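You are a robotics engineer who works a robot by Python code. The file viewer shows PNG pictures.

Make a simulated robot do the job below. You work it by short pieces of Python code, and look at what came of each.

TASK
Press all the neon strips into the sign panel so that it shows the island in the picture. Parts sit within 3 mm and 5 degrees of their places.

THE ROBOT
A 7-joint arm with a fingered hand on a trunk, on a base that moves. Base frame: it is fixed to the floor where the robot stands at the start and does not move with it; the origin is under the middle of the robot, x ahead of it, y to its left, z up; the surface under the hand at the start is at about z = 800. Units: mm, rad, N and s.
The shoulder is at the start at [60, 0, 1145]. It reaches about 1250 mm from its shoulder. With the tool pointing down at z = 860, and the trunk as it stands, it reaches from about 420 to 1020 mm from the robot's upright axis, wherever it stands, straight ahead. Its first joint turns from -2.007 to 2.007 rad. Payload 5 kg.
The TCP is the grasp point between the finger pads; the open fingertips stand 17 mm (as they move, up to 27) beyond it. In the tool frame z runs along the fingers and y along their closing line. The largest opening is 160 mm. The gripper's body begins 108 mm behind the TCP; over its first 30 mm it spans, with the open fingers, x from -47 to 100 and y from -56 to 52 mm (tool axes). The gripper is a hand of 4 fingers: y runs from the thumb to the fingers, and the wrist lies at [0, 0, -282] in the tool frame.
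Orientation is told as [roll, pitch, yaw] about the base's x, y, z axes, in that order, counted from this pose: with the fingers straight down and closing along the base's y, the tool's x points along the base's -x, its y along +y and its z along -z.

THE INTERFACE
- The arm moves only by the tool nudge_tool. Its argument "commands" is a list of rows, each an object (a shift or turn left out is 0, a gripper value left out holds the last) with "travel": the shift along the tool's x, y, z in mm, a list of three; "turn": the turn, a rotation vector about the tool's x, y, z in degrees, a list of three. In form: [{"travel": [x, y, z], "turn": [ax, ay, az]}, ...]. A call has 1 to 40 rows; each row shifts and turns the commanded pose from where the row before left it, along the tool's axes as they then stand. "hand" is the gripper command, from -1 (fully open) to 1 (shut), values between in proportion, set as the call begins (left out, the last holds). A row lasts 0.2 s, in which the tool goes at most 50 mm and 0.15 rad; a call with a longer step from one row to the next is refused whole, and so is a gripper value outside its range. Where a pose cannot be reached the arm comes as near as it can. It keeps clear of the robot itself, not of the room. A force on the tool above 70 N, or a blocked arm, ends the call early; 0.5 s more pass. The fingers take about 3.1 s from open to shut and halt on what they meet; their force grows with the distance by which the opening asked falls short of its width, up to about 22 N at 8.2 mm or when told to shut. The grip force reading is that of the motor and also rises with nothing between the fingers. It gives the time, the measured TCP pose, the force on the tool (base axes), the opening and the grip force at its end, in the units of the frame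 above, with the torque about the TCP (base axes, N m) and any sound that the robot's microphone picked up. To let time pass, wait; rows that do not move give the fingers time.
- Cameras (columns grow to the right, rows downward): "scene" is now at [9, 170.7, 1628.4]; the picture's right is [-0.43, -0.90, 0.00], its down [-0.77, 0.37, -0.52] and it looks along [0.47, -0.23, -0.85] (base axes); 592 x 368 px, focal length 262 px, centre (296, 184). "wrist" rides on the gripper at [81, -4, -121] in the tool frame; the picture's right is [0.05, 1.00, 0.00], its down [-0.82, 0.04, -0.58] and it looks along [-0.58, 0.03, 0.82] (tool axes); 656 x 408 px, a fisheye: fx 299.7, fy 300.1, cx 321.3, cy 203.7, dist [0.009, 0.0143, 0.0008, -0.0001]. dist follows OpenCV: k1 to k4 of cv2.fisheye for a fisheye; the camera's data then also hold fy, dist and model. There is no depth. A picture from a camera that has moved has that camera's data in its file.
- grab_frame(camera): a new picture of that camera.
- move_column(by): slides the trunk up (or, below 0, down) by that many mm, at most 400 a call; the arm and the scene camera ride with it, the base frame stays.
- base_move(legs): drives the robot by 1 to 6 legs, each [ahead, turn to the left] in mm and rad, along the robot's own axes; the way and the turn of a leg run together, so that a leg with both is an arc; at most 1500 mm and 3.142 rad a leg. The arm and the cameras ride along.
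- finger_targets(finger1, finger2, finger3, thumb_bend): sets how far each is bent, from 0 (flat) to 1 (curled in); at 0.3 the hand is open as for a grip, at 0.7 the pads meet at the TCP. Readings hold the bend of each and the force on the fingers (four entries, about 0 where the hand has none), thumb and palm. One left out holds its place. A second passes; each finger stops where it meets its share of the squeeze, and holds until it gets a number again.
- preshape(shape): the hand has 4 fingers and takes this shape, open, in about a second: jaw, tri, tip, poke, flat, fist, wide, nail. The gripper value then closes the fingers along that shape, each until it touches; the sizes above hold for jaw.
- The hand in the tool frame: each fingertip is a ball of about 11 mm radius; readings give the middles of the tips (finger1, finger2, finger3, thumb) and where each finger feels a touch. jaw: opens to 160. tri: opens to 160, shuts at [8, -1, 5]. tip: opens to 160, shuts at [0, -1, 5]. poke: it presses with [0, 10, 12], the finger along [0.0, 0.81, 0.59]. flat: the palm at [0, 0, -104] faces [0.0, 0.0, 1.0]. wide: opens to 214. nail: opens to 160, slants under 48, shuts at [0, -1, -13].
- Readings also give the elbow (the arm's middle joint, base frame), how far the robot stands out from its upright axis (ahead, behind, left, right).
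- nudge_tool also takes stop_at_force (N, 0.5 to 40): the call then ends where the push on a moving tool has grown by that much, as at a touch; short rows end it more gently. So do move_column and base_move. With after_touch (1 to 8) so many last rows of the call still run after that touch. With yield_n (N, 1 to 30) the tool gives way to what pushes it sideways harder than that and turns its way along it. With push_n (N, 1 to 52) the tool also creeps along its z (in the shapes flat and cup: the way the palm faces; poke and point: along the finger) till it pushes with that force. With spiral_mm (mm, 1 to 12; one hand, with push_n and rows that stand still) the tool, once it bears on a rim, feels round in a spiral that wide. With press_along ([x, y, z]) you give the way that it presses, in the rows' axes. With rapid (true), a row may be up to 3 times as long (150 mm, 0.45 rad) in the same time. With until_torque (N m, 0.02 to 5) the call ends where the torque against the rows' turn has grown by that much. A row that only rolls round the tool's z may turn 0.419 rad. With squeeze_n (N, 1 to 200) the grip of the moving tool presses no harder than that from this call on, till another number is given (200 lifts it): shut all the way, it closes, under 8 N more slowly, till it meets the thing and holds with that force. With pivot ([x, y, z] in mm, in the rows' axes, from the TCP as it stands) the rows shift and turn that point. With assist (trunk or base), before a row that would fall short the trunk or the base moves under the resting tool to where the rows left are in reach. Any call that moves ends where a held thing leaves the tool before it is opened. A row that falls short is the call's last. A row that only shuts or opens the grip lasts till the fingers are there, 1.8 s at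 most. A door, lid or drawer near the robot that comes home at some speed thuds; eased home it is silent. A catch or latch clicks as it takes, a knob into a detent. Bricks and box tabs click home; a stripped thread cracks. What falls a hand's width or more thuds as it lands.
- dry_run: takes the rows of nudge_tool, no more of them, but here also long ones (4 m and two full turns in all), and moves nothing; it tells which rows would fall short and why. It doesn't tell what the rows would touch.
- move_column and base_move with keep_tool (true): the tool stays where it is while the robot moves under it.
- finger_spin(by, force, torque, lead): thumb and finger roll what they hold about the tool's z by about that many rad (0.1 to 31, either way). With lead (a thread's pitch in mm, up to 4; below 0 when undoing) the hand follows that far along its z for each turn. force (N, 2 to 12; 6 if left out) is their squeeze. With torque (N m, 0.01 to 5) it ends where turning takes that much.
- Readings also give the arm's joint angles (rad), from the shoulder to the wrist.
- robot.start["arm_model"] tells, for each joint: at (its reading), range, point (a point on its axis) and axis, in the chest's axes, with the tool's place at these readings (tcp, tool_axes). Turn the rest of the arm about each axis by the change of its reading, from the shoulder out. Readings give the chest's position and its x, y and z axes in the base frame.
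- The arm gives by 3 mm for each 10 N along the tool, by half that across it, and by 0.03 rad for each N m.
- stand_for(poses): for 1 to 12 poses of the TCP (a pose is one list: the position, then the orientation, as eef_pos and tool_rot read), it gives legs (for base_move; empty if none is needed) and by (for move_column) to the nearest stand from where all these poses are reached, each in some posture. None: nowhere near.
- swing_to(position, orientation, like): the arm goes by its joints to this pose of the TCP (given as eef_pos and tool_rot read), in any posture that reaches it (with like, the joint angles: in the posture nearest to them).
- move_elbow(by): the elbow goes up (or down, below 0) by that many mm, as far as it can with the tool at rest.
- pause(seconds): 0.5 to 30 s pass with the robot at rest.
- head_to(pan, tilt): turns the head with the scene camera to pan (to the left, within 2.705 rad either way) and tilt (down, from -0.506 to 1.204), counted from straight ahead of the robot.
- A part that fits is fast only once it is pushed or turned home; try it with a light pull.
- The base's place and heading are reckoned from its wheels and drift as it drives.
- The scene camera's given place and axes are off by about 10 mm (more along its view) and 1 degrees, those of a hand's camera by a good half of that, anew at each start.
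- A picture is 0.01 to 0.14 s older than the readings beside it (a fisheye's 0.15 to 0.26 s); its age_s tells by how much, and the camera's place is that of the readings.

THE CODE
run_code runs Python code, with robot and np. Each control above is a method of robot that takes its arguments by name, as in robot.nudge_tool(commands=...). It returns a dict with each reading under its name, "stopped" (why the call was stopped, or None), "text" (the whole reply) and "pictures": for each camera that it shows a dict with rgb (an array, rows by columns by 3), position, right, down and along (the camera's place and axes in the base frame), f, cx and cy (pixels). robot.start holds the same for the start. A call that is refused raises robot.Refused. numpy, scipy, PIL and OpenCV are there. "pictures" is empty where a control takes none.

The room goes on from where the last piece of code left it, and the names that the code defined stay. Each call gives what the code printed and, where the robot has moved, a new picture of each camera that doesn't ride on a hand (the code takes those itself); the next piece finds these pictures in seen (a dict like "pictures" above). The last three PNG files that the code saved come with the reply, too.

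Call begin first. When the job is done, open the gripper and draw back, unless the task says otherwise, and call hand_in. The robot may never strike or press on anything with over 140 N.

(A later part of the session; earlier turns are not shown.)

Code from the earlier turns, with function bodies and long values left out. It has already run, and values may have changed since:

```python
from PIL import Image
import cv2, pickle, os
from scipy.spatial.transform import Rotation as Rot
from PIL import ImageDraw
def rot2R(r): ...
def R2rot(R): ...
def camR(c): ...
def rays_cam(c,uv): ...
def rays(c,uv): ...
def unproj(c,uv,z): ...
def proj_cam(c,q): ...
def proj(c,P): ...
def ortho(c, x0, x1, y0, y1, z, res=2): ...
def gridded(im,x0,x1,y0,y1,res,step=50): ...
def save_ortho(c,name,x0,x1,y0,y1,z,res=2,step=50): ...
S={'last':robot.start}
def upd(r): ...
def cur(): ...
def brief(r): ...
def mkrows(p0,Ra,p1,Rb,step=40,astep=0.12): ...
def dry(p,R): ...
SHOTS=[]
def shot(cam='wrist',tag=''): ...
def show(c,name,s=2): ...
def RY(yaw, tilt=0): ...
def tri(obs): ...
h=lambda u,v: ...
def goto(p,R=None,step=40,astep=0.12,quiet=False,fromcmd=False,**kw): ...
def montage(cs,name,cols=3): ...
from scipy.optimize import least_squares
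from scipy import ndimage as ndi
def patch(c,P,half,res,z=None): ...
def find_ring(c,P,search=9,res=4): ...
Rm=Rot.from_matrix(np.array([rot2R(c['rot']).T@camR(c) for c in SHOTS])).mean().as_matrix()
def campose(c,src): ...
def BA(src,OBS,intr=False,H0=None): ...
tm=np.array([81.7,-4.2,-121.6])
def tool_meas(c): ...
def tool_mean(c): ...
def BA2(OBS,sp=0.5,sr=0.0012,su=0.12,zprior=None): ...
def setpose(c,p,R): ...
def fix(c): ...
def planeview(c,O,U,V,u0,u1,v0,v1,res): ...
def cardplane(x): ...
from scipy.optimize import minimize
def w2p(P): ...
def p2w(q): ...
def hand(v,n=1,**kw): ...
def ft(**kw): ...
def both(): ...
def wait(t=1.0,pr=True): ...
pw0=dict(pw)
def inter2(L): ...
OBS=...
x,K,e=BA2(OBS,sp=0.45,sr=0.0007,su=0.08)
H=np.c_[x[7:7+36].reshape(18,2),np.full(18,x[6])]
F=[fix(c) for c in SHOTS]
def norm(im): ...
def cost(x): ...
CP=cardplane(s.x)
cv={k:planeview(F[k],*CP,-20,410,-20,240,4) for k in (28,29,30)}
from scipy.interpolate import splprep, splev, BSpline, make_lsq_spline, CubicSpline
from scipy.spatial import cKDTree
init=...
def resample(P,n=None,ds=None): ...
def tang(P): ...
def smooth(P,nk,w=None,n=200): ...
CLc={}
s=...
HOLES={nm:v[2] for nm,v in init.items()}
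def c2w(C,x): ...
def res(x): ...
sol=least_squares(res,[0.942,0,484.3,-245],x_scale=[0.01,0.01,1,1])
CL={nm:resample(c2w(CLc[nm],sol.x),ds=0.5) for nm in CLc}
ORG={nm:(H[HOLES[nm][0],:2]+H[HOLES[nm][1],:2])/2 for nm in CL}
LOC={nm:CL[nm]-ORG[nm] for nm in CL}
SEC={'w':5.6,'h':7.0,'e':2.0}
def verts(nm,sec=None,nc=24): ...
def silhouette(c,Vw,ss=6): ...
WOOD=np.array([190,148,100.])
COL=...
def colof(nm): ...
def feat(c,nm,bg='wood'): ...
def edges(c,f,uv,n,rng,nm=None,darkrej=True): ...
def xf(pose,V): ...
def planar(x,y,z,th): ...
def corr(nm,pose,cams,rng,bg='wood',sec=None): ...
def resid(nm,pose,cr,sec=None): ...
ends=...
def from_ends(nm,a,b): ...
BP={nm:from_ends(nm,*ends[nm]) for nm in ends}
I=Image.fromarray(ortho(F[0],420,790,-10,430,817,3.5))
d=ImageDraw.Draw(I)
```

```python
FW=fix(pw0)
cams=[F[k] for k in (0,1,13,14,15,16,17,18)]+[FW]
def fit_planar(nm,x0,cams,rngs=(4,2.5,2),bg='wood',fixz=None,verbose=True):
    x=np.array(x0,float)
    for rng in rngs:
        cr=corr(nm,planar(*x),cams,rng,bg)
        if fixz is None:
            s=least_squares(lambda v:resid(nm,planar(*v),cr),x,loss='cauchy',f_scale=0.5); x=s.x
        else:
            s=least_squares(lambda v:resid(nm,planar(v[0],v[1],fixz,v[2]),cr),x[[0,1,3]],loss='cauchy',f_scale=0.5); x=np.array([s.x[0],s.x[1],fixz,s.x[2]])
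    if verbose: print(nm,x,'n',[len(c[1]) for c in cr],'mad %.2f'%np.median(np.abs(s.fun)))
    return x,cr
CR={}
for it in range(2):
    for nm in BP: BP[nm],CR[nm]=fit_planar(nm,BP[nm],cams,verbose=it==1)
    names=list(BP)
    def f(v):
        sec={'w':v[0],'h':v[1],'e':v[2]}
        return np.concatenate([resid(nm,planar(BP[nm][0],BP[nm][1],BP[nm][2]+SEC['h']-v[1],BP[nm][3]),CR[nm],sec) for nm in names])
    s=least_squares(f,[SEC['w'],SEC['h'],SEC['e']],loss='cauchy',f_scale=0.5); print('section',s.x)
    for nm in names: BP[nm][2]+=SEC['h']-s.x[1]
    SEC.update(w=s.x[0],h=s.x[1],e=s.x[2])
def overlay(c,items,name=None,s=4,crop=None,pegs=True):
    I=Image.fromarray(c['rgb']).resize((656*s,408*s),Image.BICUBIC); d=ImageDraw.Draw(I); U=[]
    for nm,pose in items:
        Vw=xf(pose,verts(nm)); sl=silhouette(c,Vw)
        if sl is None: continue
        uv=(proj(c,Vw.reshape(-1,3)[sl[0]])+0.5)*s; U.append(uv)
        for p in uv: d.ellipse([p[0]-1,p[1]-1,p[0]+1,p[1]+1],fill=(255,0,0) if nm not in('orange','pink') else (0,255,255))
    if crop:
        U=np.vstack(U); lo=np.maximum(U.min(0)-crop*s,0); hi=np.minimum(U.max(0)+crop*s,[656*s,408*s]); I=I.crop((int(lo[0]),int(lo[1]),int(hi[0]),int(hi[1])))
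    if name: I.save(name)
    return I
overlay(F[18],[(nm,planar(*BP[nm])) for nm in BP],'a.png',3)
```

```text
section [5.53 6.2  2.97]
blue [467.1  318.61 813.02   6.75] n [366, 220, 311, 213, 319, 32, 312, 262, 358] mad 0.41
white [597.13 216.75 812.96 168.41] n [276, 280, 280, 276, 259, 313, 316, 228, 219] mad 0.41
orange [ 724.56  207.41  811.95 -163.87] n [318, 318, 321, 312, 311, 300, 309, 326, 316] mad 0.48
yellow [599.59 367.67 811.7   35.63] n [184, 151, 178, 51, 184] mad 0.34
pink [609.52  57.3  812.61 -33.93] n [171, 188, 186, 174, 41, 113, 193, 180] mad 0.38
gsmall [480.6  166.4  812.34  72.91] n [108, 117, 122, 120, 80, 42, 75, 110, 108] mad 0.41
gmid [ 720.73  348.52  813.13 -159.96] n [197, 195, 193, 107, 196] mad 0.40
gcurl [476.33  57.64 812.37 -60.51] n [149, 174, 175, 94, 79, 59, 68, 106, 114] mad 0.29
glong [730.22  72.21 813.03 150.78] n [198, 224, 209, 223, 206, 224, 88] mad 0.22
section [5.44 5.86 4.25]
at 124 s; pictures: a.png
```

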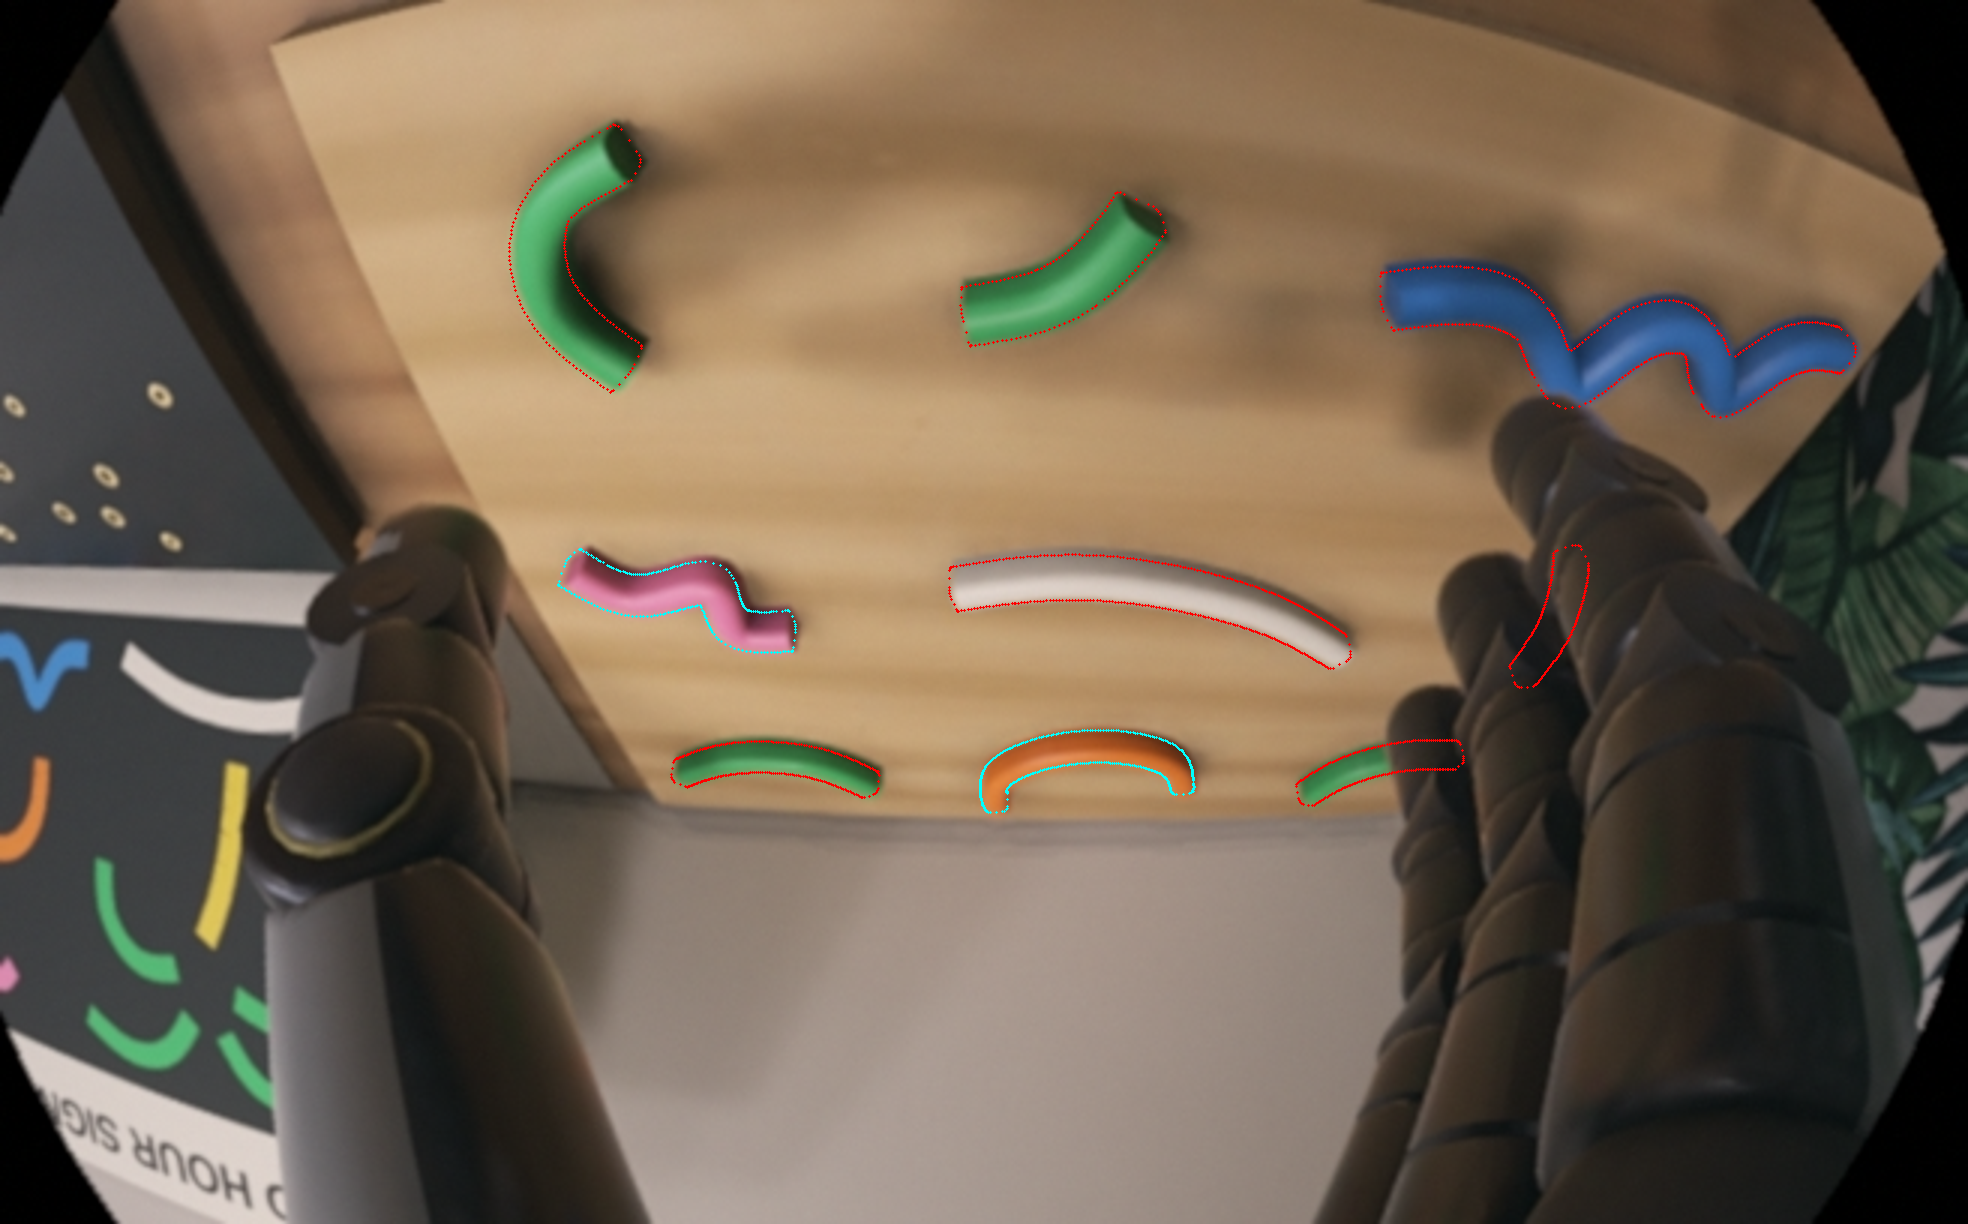

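```python
def grasp_local(nm,s=None,side=1):
    # grasp point (strip frame) at arc length s and the yaw (deg) whose tool y is the strip's normal
    C=LOC[nm]; i=len(C)//2 if s is None else int(round(s/0.5)); T=C[min(i+6,len(C)-1)]-C[max(i-6,0)]
    yaw=np.degrees(np.arctan2(T[1],T[0]))+(0 if side>0 else 180)
    return C[i],(yaw+180)%360-180
for nm in BP:
    g,y=grasp_local(nm); gb=xf(planar(*BP[nm]),np.r_[g,0])
    print(nm,'g',g,'place',g+ORG[nm],'yaw',round(y,1),'board',gb,'yawb',round((y+BP[nm][3]+180)%360-180,1))
goto([480,-50,980],RY(0,0),fromcmd=True)
r=goto([480,166,950],RY(0,0),fromcmd=True); print(r['joint angles'])
print(dry([481,166,900],RY(131)))
print(robot.dry_run(commands=[{'travel':[0,0,0],'turn':[0,0,115]}]*2)['text'])
```

```text
blue g [ 3.51 -1.13] place [ 402.84 -330.64] yaw -57.5 board [470.71 317.91 813.35] yawb -50.7
white g [ 8.81 -0.22] place [ 416.41 -155.89] yaw -92.5 board [588.55 218.73 813.3 ] yawb 75.9
orange g [25.9 -0.3] place [ 495.48 -330.31] yaw -90.2 board [699.6  200.5  812.29] yawb 106.0
yellow g [0.99 2.39] place [ 473.73 -159.4 ] yaw -15.5 board [598.99 370.2  812.03] yawb 20.1
pink g [-17.52  -0.48] place [ 546.96 -359.17] yaw -42.3 board [594.72  66.68 812.95] yawb -76.3
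gsmall g [ 2.79 -1.17] place [ 565.47 -153.62] yaw 59.5 board [482.53 168.73 812.68] yawb 132.5
gmid g [11.68  2.68] place [ 569.73 -221.27] yaw -79.5 board [710.68 342.   813.46] yawb 120.5
gcurl g [ 4.89 -4.31] place [ 520.38 -230.45] yaw -130.1 board [474.99  51.26 812.71] yawb 169.4
glong g [11.88  6.29] place [ 529.14 -111.9 ] yaw 121.7 board [716.78  72.52 813.37] yawb -87.5
t 125.8 pos [477.2, -127.3, 980.7] rot [0.0, 0.006, -0.002] F [0.3, -0.5, -0.3] T [-0.02, -0.04, -0.01] gap 159.4 gf 0.0 stop None {}
t 127.4 pos [480.2, 90.8, 954.0] rot [0.0, 0.006, -0.001] F [0.3, 0.3, 0.0] T [0.02, 0.0, 0.0] gap 159.4 gf 0.1 stop None {}
[0.016, 0.264, 0.246, 2.375, -0.127, 0.518, -1.237]
every row is in reach
fingertips at the last pose, as now bent (base frame): [[429.0, 82.0, 892.0], [409.0, 104.0, 893.0], [390.0, 128.0, 892.0], [548.0, 225.0, 895.0]]
every row is in reach
fingertips at the last pose, as now bent (base frame): [[427.0, 7.0, 946.0], [408.0, 30.0, 947.0], [389.0, 54.0, 946.0], [549.0, 148.0, 949.0]]
at 127 s; pictures: scene
```

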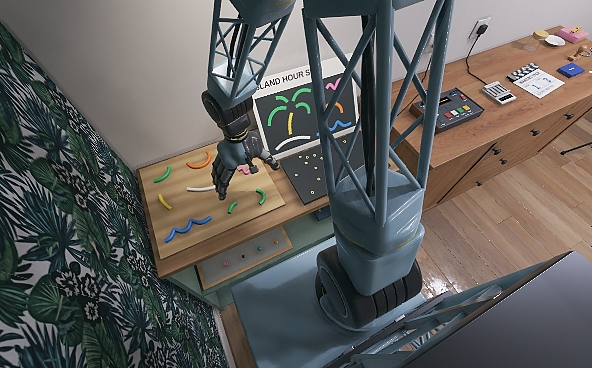

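```python
for c in SHOTS[28:]: print(c['tcp'],c['rot'],c['q'])
print(r['text'])
```

```text
[ 501.9 -132.  1011.7] [-0.   -0.39 -0.  ] [ 1.18  0.1   0.84  2.51  0.27  0.21 -2.18]
[ 501.5 -236.5 1008.9] [-0.   -0.38  0.  ] [ 1.34  0.22  0.79  2.4   0.21  0.27 -2.36]
[ 501.3 -339.4 1010.5] [ 0.   -0.38  0.  ] [ 1.41  0.32  0.69  2.25  0.16  0.36 -2.48]
[ 428.5 -298.8  902.9] [ 0.   -0.43 -0.  ] [ 1.56  0.51  0.76  2.49  0.12 -0.01 -2.61]
[ 435.4 -249.2  902.5] [ 0.   -0.43 -0.  ] [ 1.46  0.47  0.76  2.56  0.16 -0.08 -2.53]
[ 456.9 -245.5  902.1] [ 0.    0.26 -0.  ] [ 0.5   0.5   0.02  2.15 -0.2   0.73 -1.89]
[ 447.3 -395.4  897.3] [0.01 0.27 0.  ] [ 0.7   0.6  -0.01  1.96 -0.23  0.8  -2.1 ]
[ 425.7 -307.1  999.6] [0.01 0.67 0.  ] [ 0.49  0.55 -0.03  1.91 -0.3   1.3  -1.92]
clock: 127.4
eef_pos: [480.2, 90.8, 954.0]
tool_rot: [0.0, 0.006, -0.001]
contact_force: [0.3, 0.3, 0.0]
torque: [0.02, 0.0, 0.0]
finger_gap: 159.4
finger_force: 0.1
shape: jaw
bend: [0.3, 0.3, 0.3, 0.3]
finger forces: [0.1, 0.0, 0.0, 0.1, 0.1, 0.1]
fingertips: [[29.8, 90.4, 7.1], [-0.1, 91.3, 6.2], [-30.8, 89.8, 7.2], [0.3, -93.4, 3.7]]
joint angles: [0.016, 0.264, 0.246, 2.375, -0.127, 0.518, -1.237]
elbow: [230.9, 6.8, 1618.9]
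joints allow a turn about the tool's z of: [5.411, -2.793]
trunk travel left (down, up): [-500.0, 490.0]
robot x, y, heading: [-0.7, 2.5, -0.002]
stands out: [546.0, 310.0, 350.0, 350.0]
chest position: [1.2, -0.1, 1144.3]
chest axes: [[1.0, -0.0001, 0.0001], [0.0001, 1.0, 0.0002], [-0.0001, -0.0002, 1.0]]
head pan, tilt: [-0.443, 1.019]
at 127 s; pictures: none, as the robot has not moved
```

```python
ZB=811.0
def hand_spheres(tips):
    tips=np.array(tips,float); P=[]
    for i in range(3):
        b=np.array([tips[i][0],42,-104.]); t=tips[i]
        k=np.array([t[0],max(62,(t[1]+42)/2),-42.]) if t[1]<85 else (b+t)/2
        for a in np.linspace(0,1,4): P.append(np.r_[b+(k-b)*a,14]); P.append(np.r_[k+(t-k)*a,14-3*a])
    b=np.array([0,-40,-115.]);t=tips[3];k=np.array([0,min(-60,t[1]+10),-55.])
    for a in np.linspace(0,1,4): P.append(np.r_[b+(k-b)*a,17]); P.append(np.r_[k+(t-k)*a,17-6*a])
    for x_ in(-35,0,35):
        for y_ in(-42,42):
            for z_ in(-120,-155): P.append([x_,y_,z_,17])
    P+= [[82,-4,-122,22],[0,0,-200,48],[0,0,-240,60],[0,0,-282,78],[0,0,-330,70]]
    return np.array(P)
def clearance(p,R,tips=None):
    Sx=hand_spheres(S['last']['fingertips'] if tips is None else tips); W=Sx[:,:3]@R.T+p; r=Sx[:,3]
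    out={'left':(457-W[:,1]-r).min(),'back':(810-W[:,0]-r).min()}
    O,U,V=CP; N=np.cross(U,V); N*=np.sign(N[2])
    dn=(W-O)@N; du=np.maximum(np.maximum(-18-(W-O)@U,(W-O)@U-408),0); dz=np.maximum(W[:,2]-1068,0)
    out['card']=(np.sqrt(np.maximum(dn,0)**2+du**2+dz**2)-r).min()
    return out
def sync():
    r=upd(robot.pause(seconds=0.5)); S['cmd']=(np.array(r['eef_pos'],float),rot2R(r['tool_rot']))
def goto(p,R=None,step=35,astep=0.12,quiet=False,minclear=8,check=True,**kw):
    p0,Ra=S['cmd']; p=np.array(p,float)
    if R is None: R=Ra
    rv=Rot.from_matrix(Ra.T@R).as_rotvec()
    c0=min(clearance(p0,Ra).values())
    for a in np.linspace(0.05,1,20):
        cl=clearance(p0+(p-p0)*a,Ra@Rot.from_rotvec(rv*a).as_matrix())
        if min(cl.values())<min(minclear,c0-0.5): raise RuntimeError('clearance %s at %.2f'%(cl,a))
    rows=mkrows(p0,Ra,p,R,step,astep)
    if check and (np.linalg.norm(p-p0)>25 or np.linalg.norm(rv)>0.1):
        t=robot.dry_run(commands=rows)['text']
        if 'every row is in reach' not in t: raise RuntimeError(t)
    r=upd(robot.nudge_tool(commands=rows,**kw)); S['cmd']=(p,R.copy())
    if not quiet or r['stopped']: brief(r)
    err=np.array(r['eef_pos'])-p; ea=np.degrees(Rot.from_matrix(rot2R(r['tool_rot'])@R.T).magnitude())
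    if r['stopped']: sync()
    elif np.linalg.norm(err)>9 or ea>2.5:
        sync(); raise RuntimeError('off target %s %.1f %s'%(err,ea,r['text'][:300]))
    return r
def yawof(R): return np.degrees(np.arctan2(-R[0,1],R[1,1]))
sync()
goto([482,168,960],RY(0))
goto([482,168,960],RY(66)); r=goto([482,168,930],RY(132.5)); print(r['joint angles'],r['elbow'])
r=upd(robot.preshape(shape='tip')); hand(0.65); wait(1.5)
c=fix(shot()); print(c['p'],yawof(c['R']))
overlay(c,[(nm,planar(*BP[nm])) for nm in BP],'a.png',2)
```

```text
t 128.9 pos [483.6, 166.4, 958.4] rot [0.0, 0.005, -0.002] F [-0.5, 0.1, 0.2] T [-0.01, 0.0, 0.0] gap 159.4 gf 0.2 stop None {}
t 131.3 pos [479.4, 165.1, 960.1] rot [0.002, 0.001, 1.158] F [0.8, 0.3, 0.0] T [-0.03, 0.02, -0.02] gap 159.4 gf 0.0 stop None {}
t 133.7 pos [478.3, 165.4, 930.4] rot [-0.003, -0.003, 2.314] F [-0.4, 0.8, 0.6] T [0.02, 0.01, -0.02] gap 159.4 gf 0.0 stop None {}
[0.365, 0.466, 0.848, 2.342, -0.656, 0.578, -2.883] [305.4, -59.1, 1578.5]
  gap 27.4 [[29.9, 123.8, -14.7], [0.0, 24.1, 5.9], [-29.8, 125.3, -15.0], [-0.1, -27.1, 3.4]] [0.02, 0.63, 0.01, 0.63] [0.0, 0.0, 0.0, 0.1, 0.0, 0.1] 0.1
[477.27 165.29 929.66] 132.57233721260104
at 140 s; pictures: scene, a.png
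```

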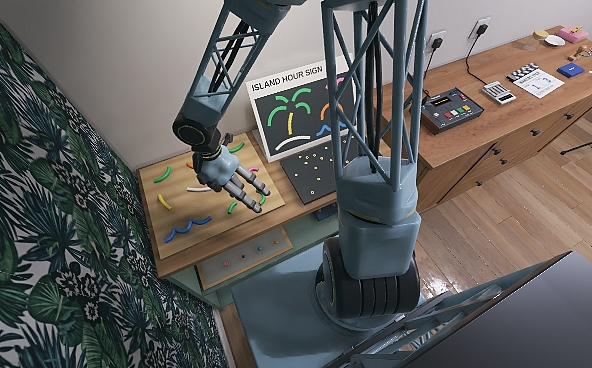

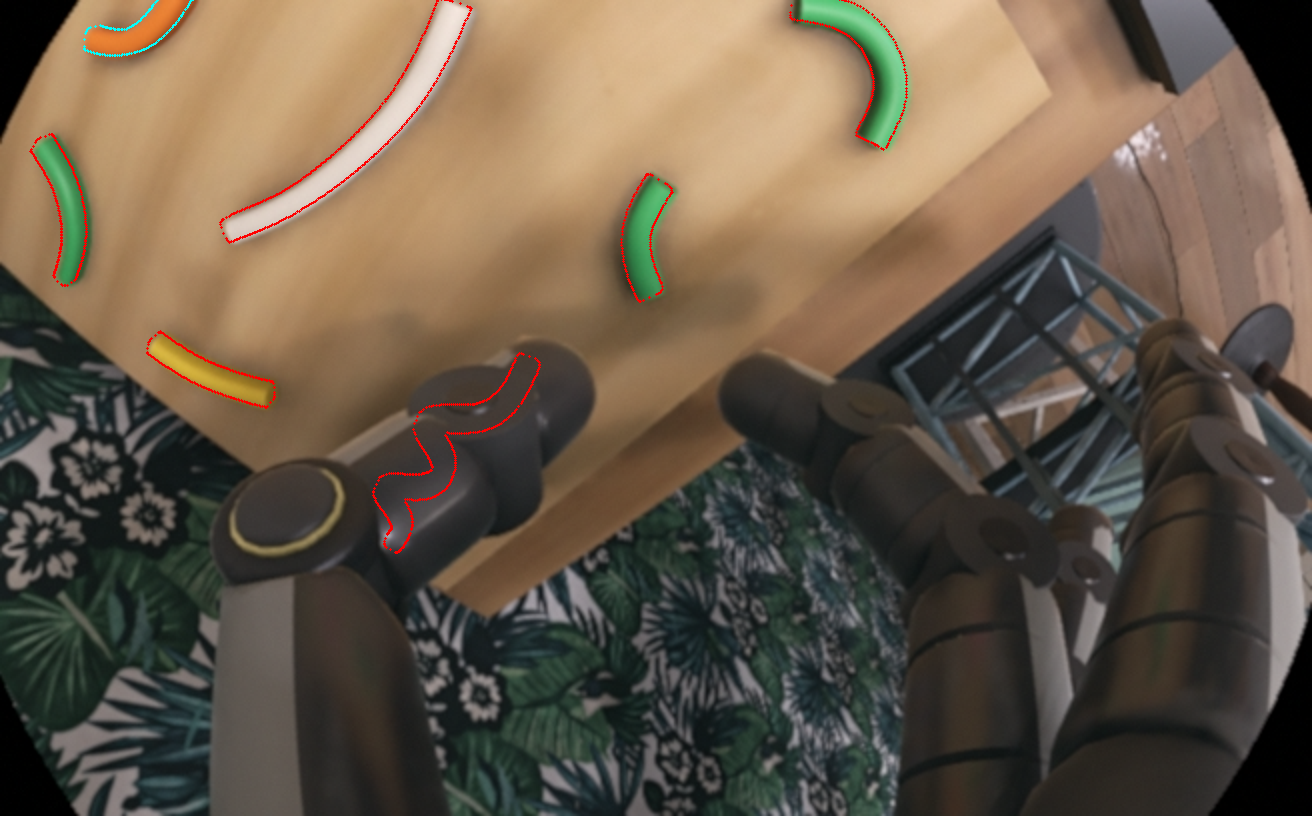

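```python
def look():
    c=fix(shot()); S['cmd']=(c['p'].copy(),c['R'].copy()); S['c']=c; return c
def settle(p,R,n=3,tol=0.8,tola=0.35,**kw):
    p=np.array(p,float)
    goto(p,R,quiet=True,**kw)
    for i in range(n):
        c=look(); e=c['p']-p; ea=np.degrees(Rot.from_matrix(c['R']@R.T).as_rotvec())
        if (np.abs(e).max()<tol and np.abs(ea).max()<tola) or i==n-1: break
        goto(p,R,quiet=True)
    print('settled',i,'err',e,ea); return c
def draw_tips(I,c,s,off=(0,0)):
    d=ImageDraw.Draw(I)
    for t in c['tips']:
        P=c['p']+c['R']@t; v=P-c['position']; v/=np.linalg.norm(v); a=np.cross(v,[0,0,1.]);a/=np.linalg.norm(a);b=np.cross(v,a)
        an=np.linspace(0,2*np.pi,40); uv=(proj(c,P+11*(np.outer(np.cos(an),a)+np.outer(np.sin(an),b)))+0.5)*s-off
        for p in uv: d.ellipse([p[0]-1,p[1]-1,p[0]+1,p[1]+1],fill=(255,255,0))
    return I
def view(c,items,name,s=5,box=(170,60,490,330)):
    I=draw_tips(overlay(c,items,None,s),c,s); I.crop([v*s for v in box]).save(name)
nm='gsmall'; g,yp=grasp_local(nm); gb=xf(planar(*BP[nm]),np.r_[g,0]); yb=yp+BP[nm][3]
look()
c=settle([gb[0],gb[1],860],RY(yb))
view(c,[(nm,planar(*BP[nm]))],'a.png')
print(fit_planar(nm,BP[nm],[c],fixz=BP[nm][2])[0],BP[nm])
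```

```text
settled 2 err [ 0.25  0.39 -0.63] [-0.2   0.23  0.07]
gsmall [479.79 166.59 812.68  71.83] n [78] mad 0.17
[479.79 166.59 812.68  71.83] [480.6  166.4  812.68  72.91]
at 144 s; pictures: scene, a.png
```

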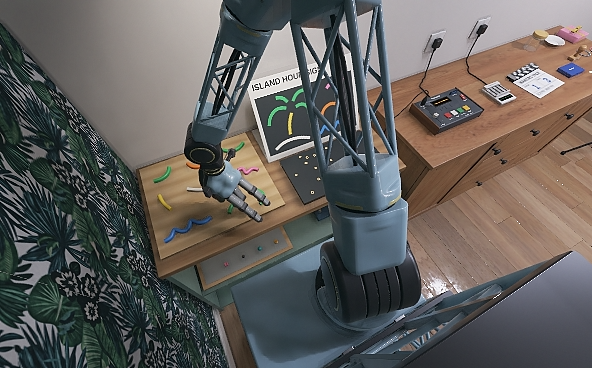

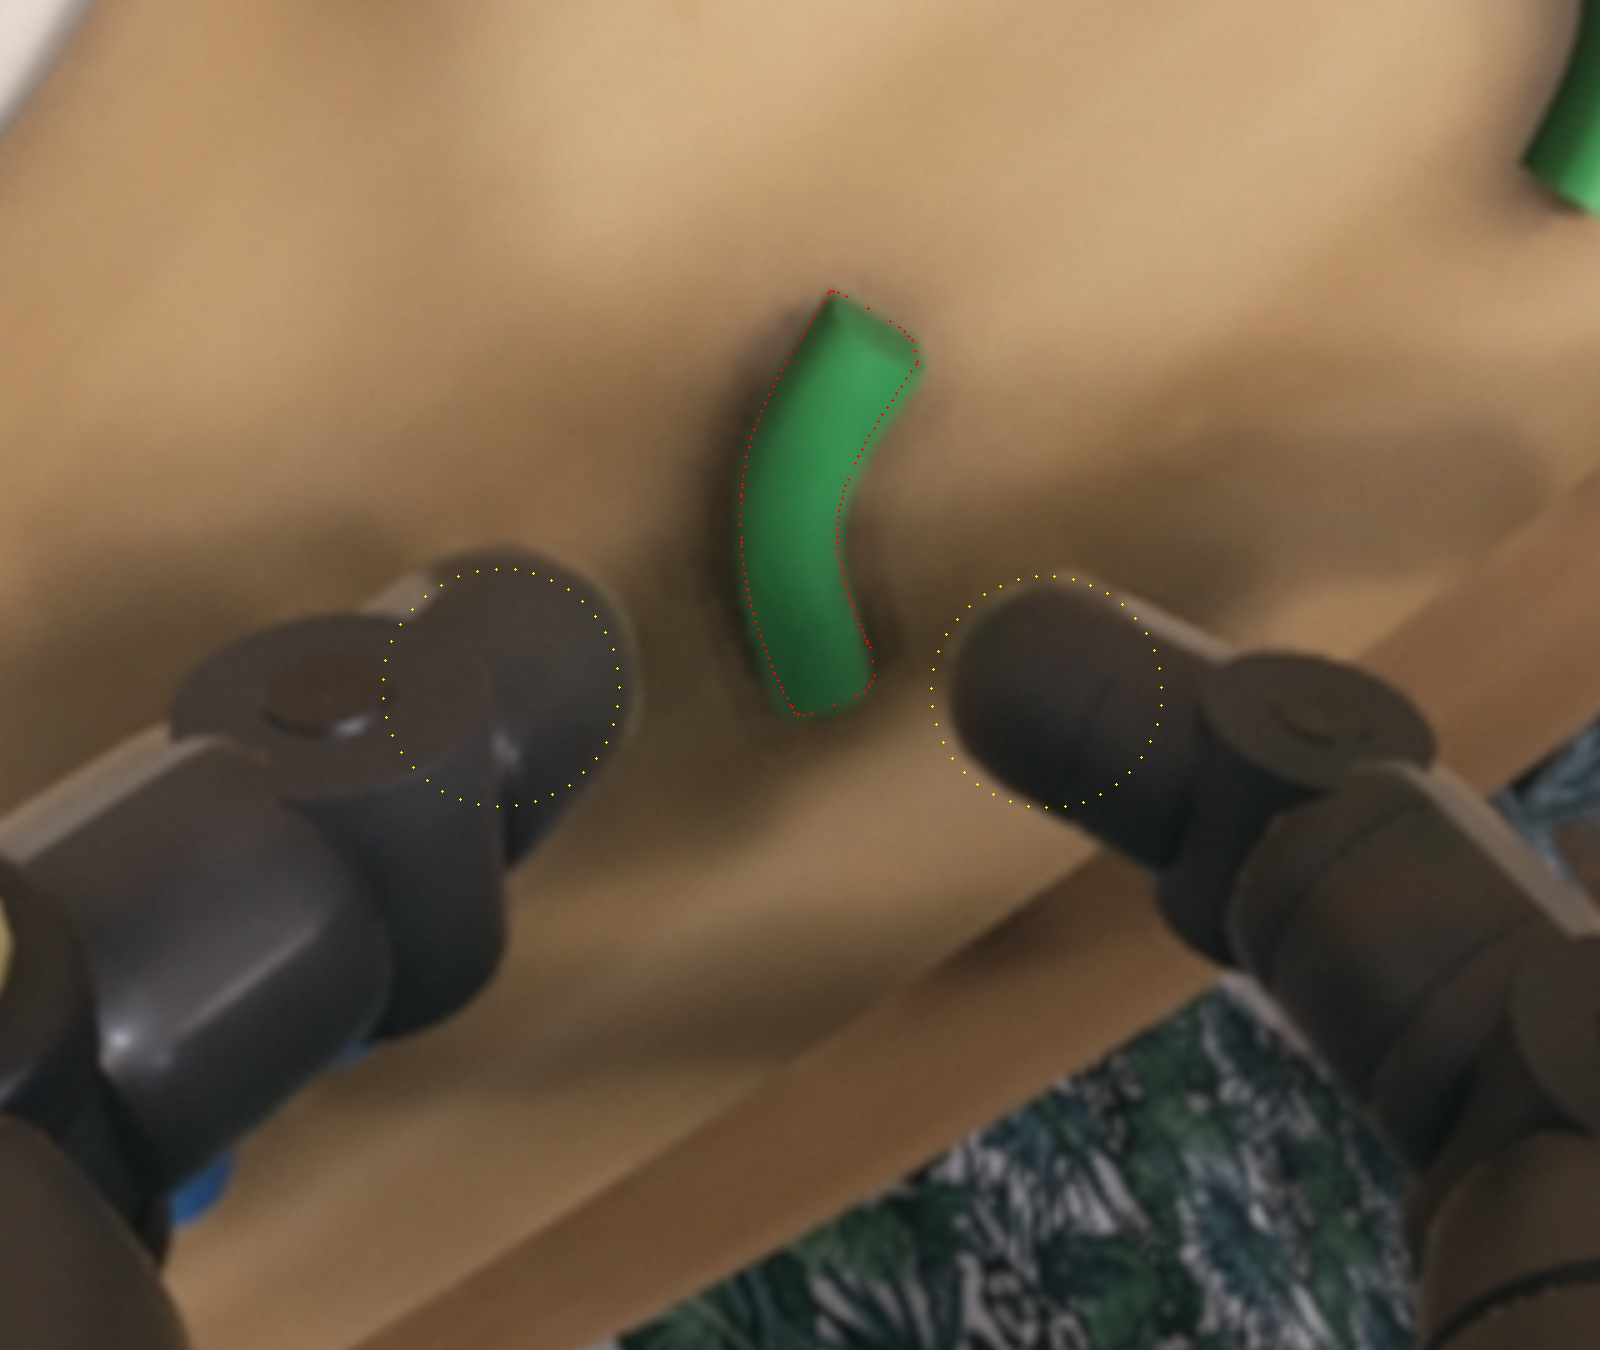

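```python
def rel(d,n=1,turn=None,**kw):
    # shift by d (base axes) in n rows
    p0,Ra=S['cmd']; d=np.array(d,float)
    tr=[0,0,0] if turn is None else [float(v) for v in Ra.T@np.array(turn,float)/n]
    rows=[{'travel':[float(v) for v in Ra.T@d/n],'turn':tr}]*n
    r=upd(robot.nudge_tool(commands=rows,**kw))
    S['cmd']=(p0+d,Ra if turn is None else Rot.from_rotvec(np.radians(turn)).as_matrix()@Ra)
    if r['stopped'] or 'push_n' in kw: S['cmd']=(np.array(r['eef_pos'],float),rot2R(r['tool_rot']))
    return r
def state(t=0.8):
    r=upd(robot.pause(seconds=t)); print('  pos',r['eef_pos'],'F',r['contact_force'],'T',r['torque'],'gap',r['finger_gap'],'gf',r['finger_force'],'ff',r['finger forces'],'tips',r['fingertips']); return r
state()
rel([0,0,-22],4); state()
r=rel([0,0,-14],28,stop_at_force=2.5); print(r['text']); state()
c=look(); print(c['p']); view(c,[(nm,planar(*BP[nm]))],'a.png')
```

```text
pos [483.5, 168.8, 859.1] F [-0.1, 0.1, 0.1] T [0.01, -0.01, 0.02] gap 27.4 gf 0.0 ff [0.0, 0.0, 0.1, 0.0, 0.0, 0.0] tips [[29.9, 123.8, -14.7], [0.0, 24.1, 5.9], [-29.8, 125.3, -15.0], [-0.1, -27.1, 3.4]]
  pos [482.5, 167.5, 838.0] F [0.3, -1.0, -0.2] T [0.0, -0.04, 0.0] gap 27.4 gf 0.0 ff [0.0, 0.0, 0.0, 0.0, 0.0, 0.1] tips [[29.9, 123.8, -14.7], [0.0, 24.1, 5.9], [-29.8, 125.3, -15.0], [-0.1, -27.1, 3.4]]
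clock: 149.9
eef_pos: [483.6, 169.7, 830.2]
tool_rot: [-0.002, 0.002, 2.308]
contact_force: [-0.1, 0.3, -0.3]
torque: [0.0, -0.01, 0.0]
finger_gap: 27.4
finger_force: 0.0
shape: tip
bend: [0.02, 0.63, 0.01, 0.63]
finger forces: [0.0, 0.0, 0.0, 0.1, 0.2, 0.0]
fingertips: [[29.9, 123.8, -14.7], [0.0, 24.1, 5.9], [-29.8, 125.3, -15.0], [-0.1, -27.1, 3.4]]
joint angles: [0.157, 0.649, 0.616, 2.337, -0.991, 0.431, -2.578]
elbow: [390.3, -26.5, 1520.7]
joints allow a turn about the tool's z of: [6.283, -0.698]
trunk travel left (down, up): [-500.0, 490.0]
robot x, y, heading: [-0.7, 2.5, -0.002]
stands out: [566.0, 310.0, 350.0, 350.0]
chest position: [1.4, 0.2, 1144.4]
chest axes: [[1.0, 0.0, -0.0001], [0.0, 1.0, -0.0001], [0.0001, 0.0001, 1.0]]
head pan, tilt: [-0.443, 1.019]
stopped in row 14: the force on the tool changed by as much as was asked; the commanded pose now lies on the row's line, as far along as the tool got
  pos [483.7, 169.8, 830.2] F [-0.2, -0.8, 0.8] T [0.01, 0.03, 0.02] gap 27.4 gf 0.1 ff [0.1, 0.0, 0.0, 0.1, 0.5, 0.0] tips [[29.9, 123.8, -14.7], [0.0, 24.1, 5.9], [-29.8, 125.3, -15.0], [-0.1, -27.1, 3.4]]
[482.93 170.25 830.32]
at 151 s; pictures: scene, a.png
```

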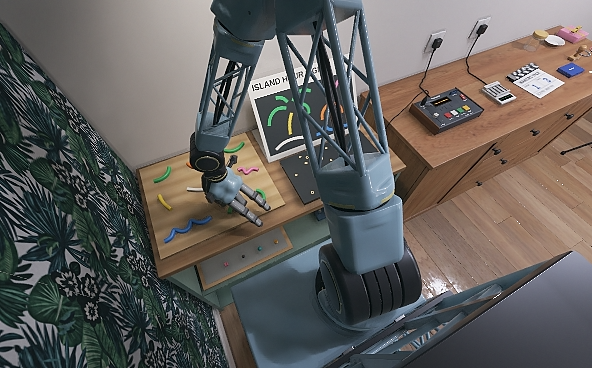

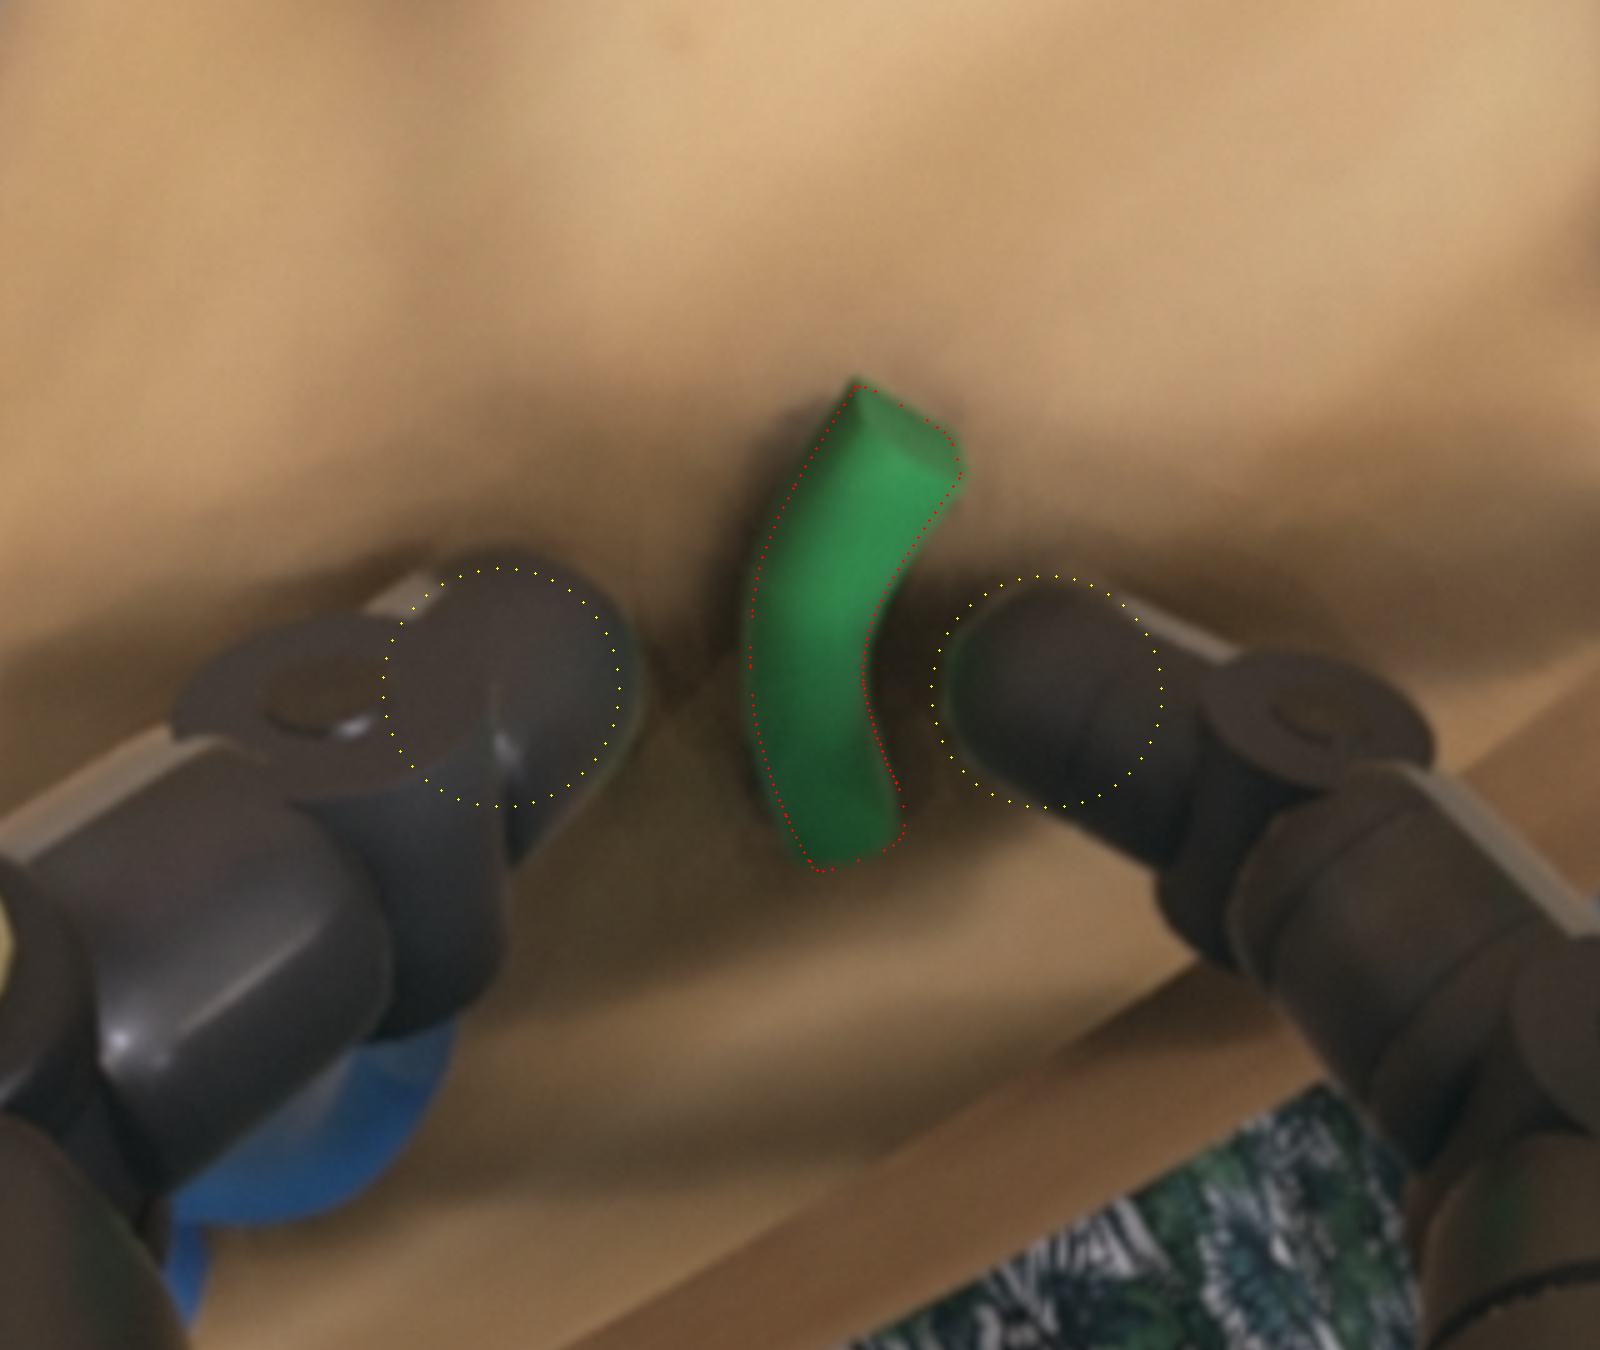

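```python
def tool_frame_pose(c,pose):
    R,t=pose; return c['R'].T@R, c['R'].T@(t-c['p'])
x_,_=fit_planar(nm,BP[nm],[c],fixz=812.5)
gt=c['R'].T@(xf(planar(*x_),np.r_[g,0])-c['p']); print('grasp point in tool',gt)
rel(c['R']@np.array([0,gt[1],0])+[0,0,0.3]); state()
r=hand(1.0,squeeze_n=10); print(r['text']); state(1.5)
c=look(); print(c['p']); view(c,[(nm,planar(*BP[nm]))],'a.png')
```

```text
gsmall [480.74 166.46 812.5   70.8 ] n [42] mad 0.27
grasp point in tool [ 1.    1.18 17.82]
  pos [482.3, 170.3, 831.4] F [0.4, -0.1, 0.3] T [-0.02, 0.0, 0.02] gap 27.4 gf 0.0 ff [0.0, 0.0, 0.1, 0.1, 0.0, 0.0] tips [[29.9, 123.8, -14.7], [0.0, 24.1, 5.9], [-29.8, 125.3, -15.0], [-0.1, -27.1, 3.4]]
clock: 154.2
eef_pos: [482.2, 170.3, 831.7]
tool_rot: [-0.002, 0.002, 2.308]
contact_force: [-0.6, -0.2, 1.1]
mean force: [0.12, -0.07, 0.32]
torque: [0.0, 0.01, 0.04]
finger_gap: 4.7
finger_force: 5.1
shape: tip
bend: [0.08, 0.7, 0.08, 0.69]
finger forces: [0.1, 3.9, 0.0, 0.0, 3.8, 0.1]
fingertips: [[30.0, 117.3, -8.8], [-0.1, 12.3, 6.3], [-29.7, 116.9, -8.0], [0.1, -14.7, 4.3]]
touch: [-, [0.1, 5.0, 10.6], -, [0.6, -6.3, 11.2]]
joint angles: [0.159, 0.646, 0.618, 2.34, -0.99, 0.433, -2.578]
elbow: [385.0, -30.0, 1521.4]
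joints allow a turn about the tool's z of: [6.283, -0.698]
trunk travel left (down, up): [-500.0, 490.0]
robot x, y, heading: [-0.7, 2.5, -0.002]
stands out: [565.0, 310.0, 350.0, 350.0]
chest position: [1.4, 0.2, 1144.4]
chest axes: [[1.0, 0.0, 0.0], [0.0, 1.0, -0.0001], [0.0, 0.0001, 1.0]]
head pan, tilt: [-0.443, 1.019]
  pos [482.2, 170.3, 831.9] F [0.4, -0.6, 1.0] T [0.0, 0.03, -0.01] gap 4.7 gf 5.1 ff [0.1, 4.0, 0.1, 0.0, 3.9, 0.1] tips [[30.3, 110.1, -3.6], [-0.1, 12.3, 6.3], [-29.8, 110.6, -3.9], [0.1, -14.7, 4.3]]
[481.58 170.01 832.09]
at 156 s; pictures: scene, a.png
```

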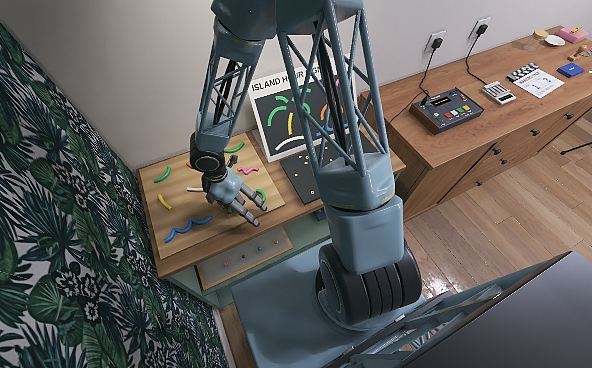

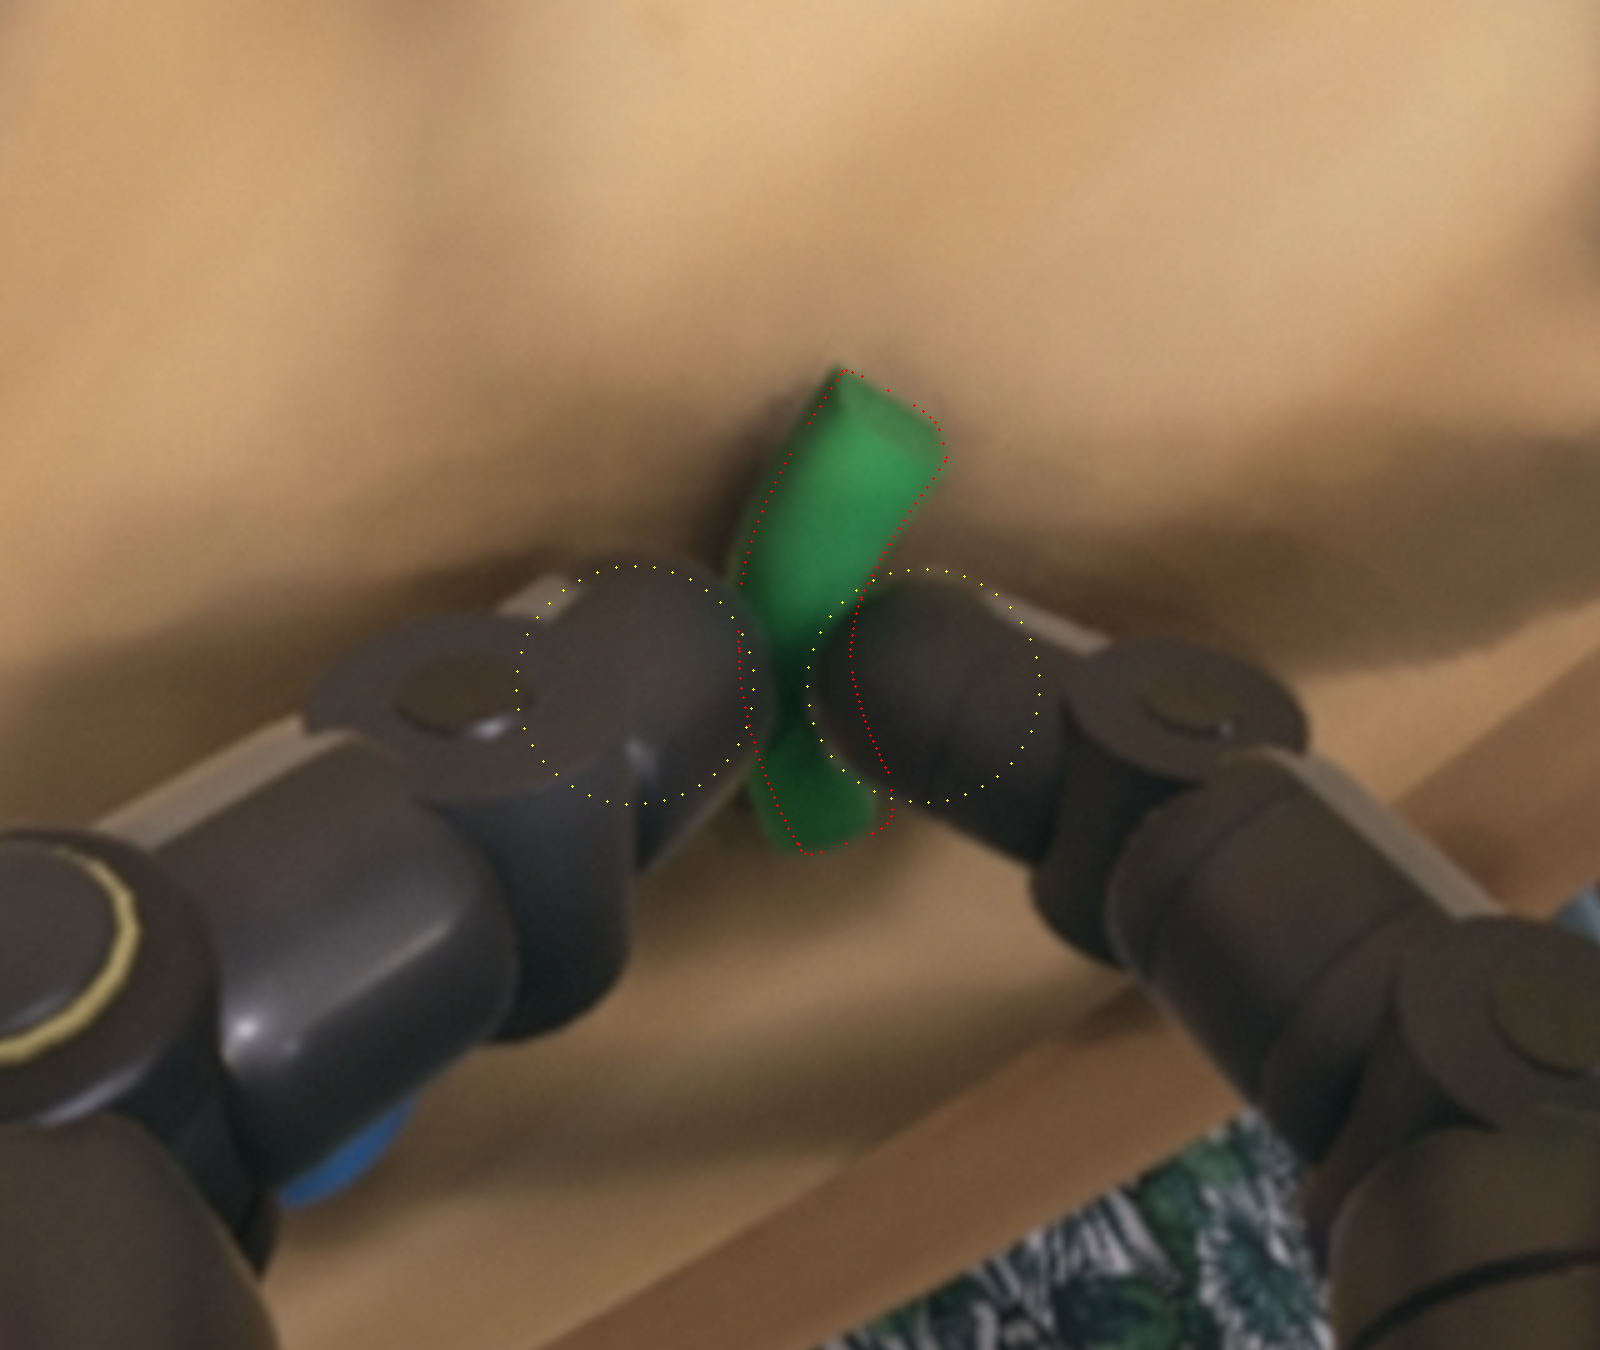

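```python
c0=c
r=rel([0,0,3],6); state()
c=look(); print(c['p']); view(c,[(nm,planar(*BP[nm]))],'a.png')
```

```text
pos [481.8, 168.3, 834.6] F [-2.1, 0.3, 0.5] T [0.02, 0.02, 0.0] gap 3.1 gf 5.3 ff [0.0, 3.0, 0.1, 0.0, 2.8, 0.1] tips [[30.3, 110.1, -3.6], [0.2, 10.1, 6.0], [-29.8, 110.6, -3.9], [0.8, -13.0, 3.0]]
[481.6  169.05 834.4 ]
at 159 s; pictures: scene, a.png
```

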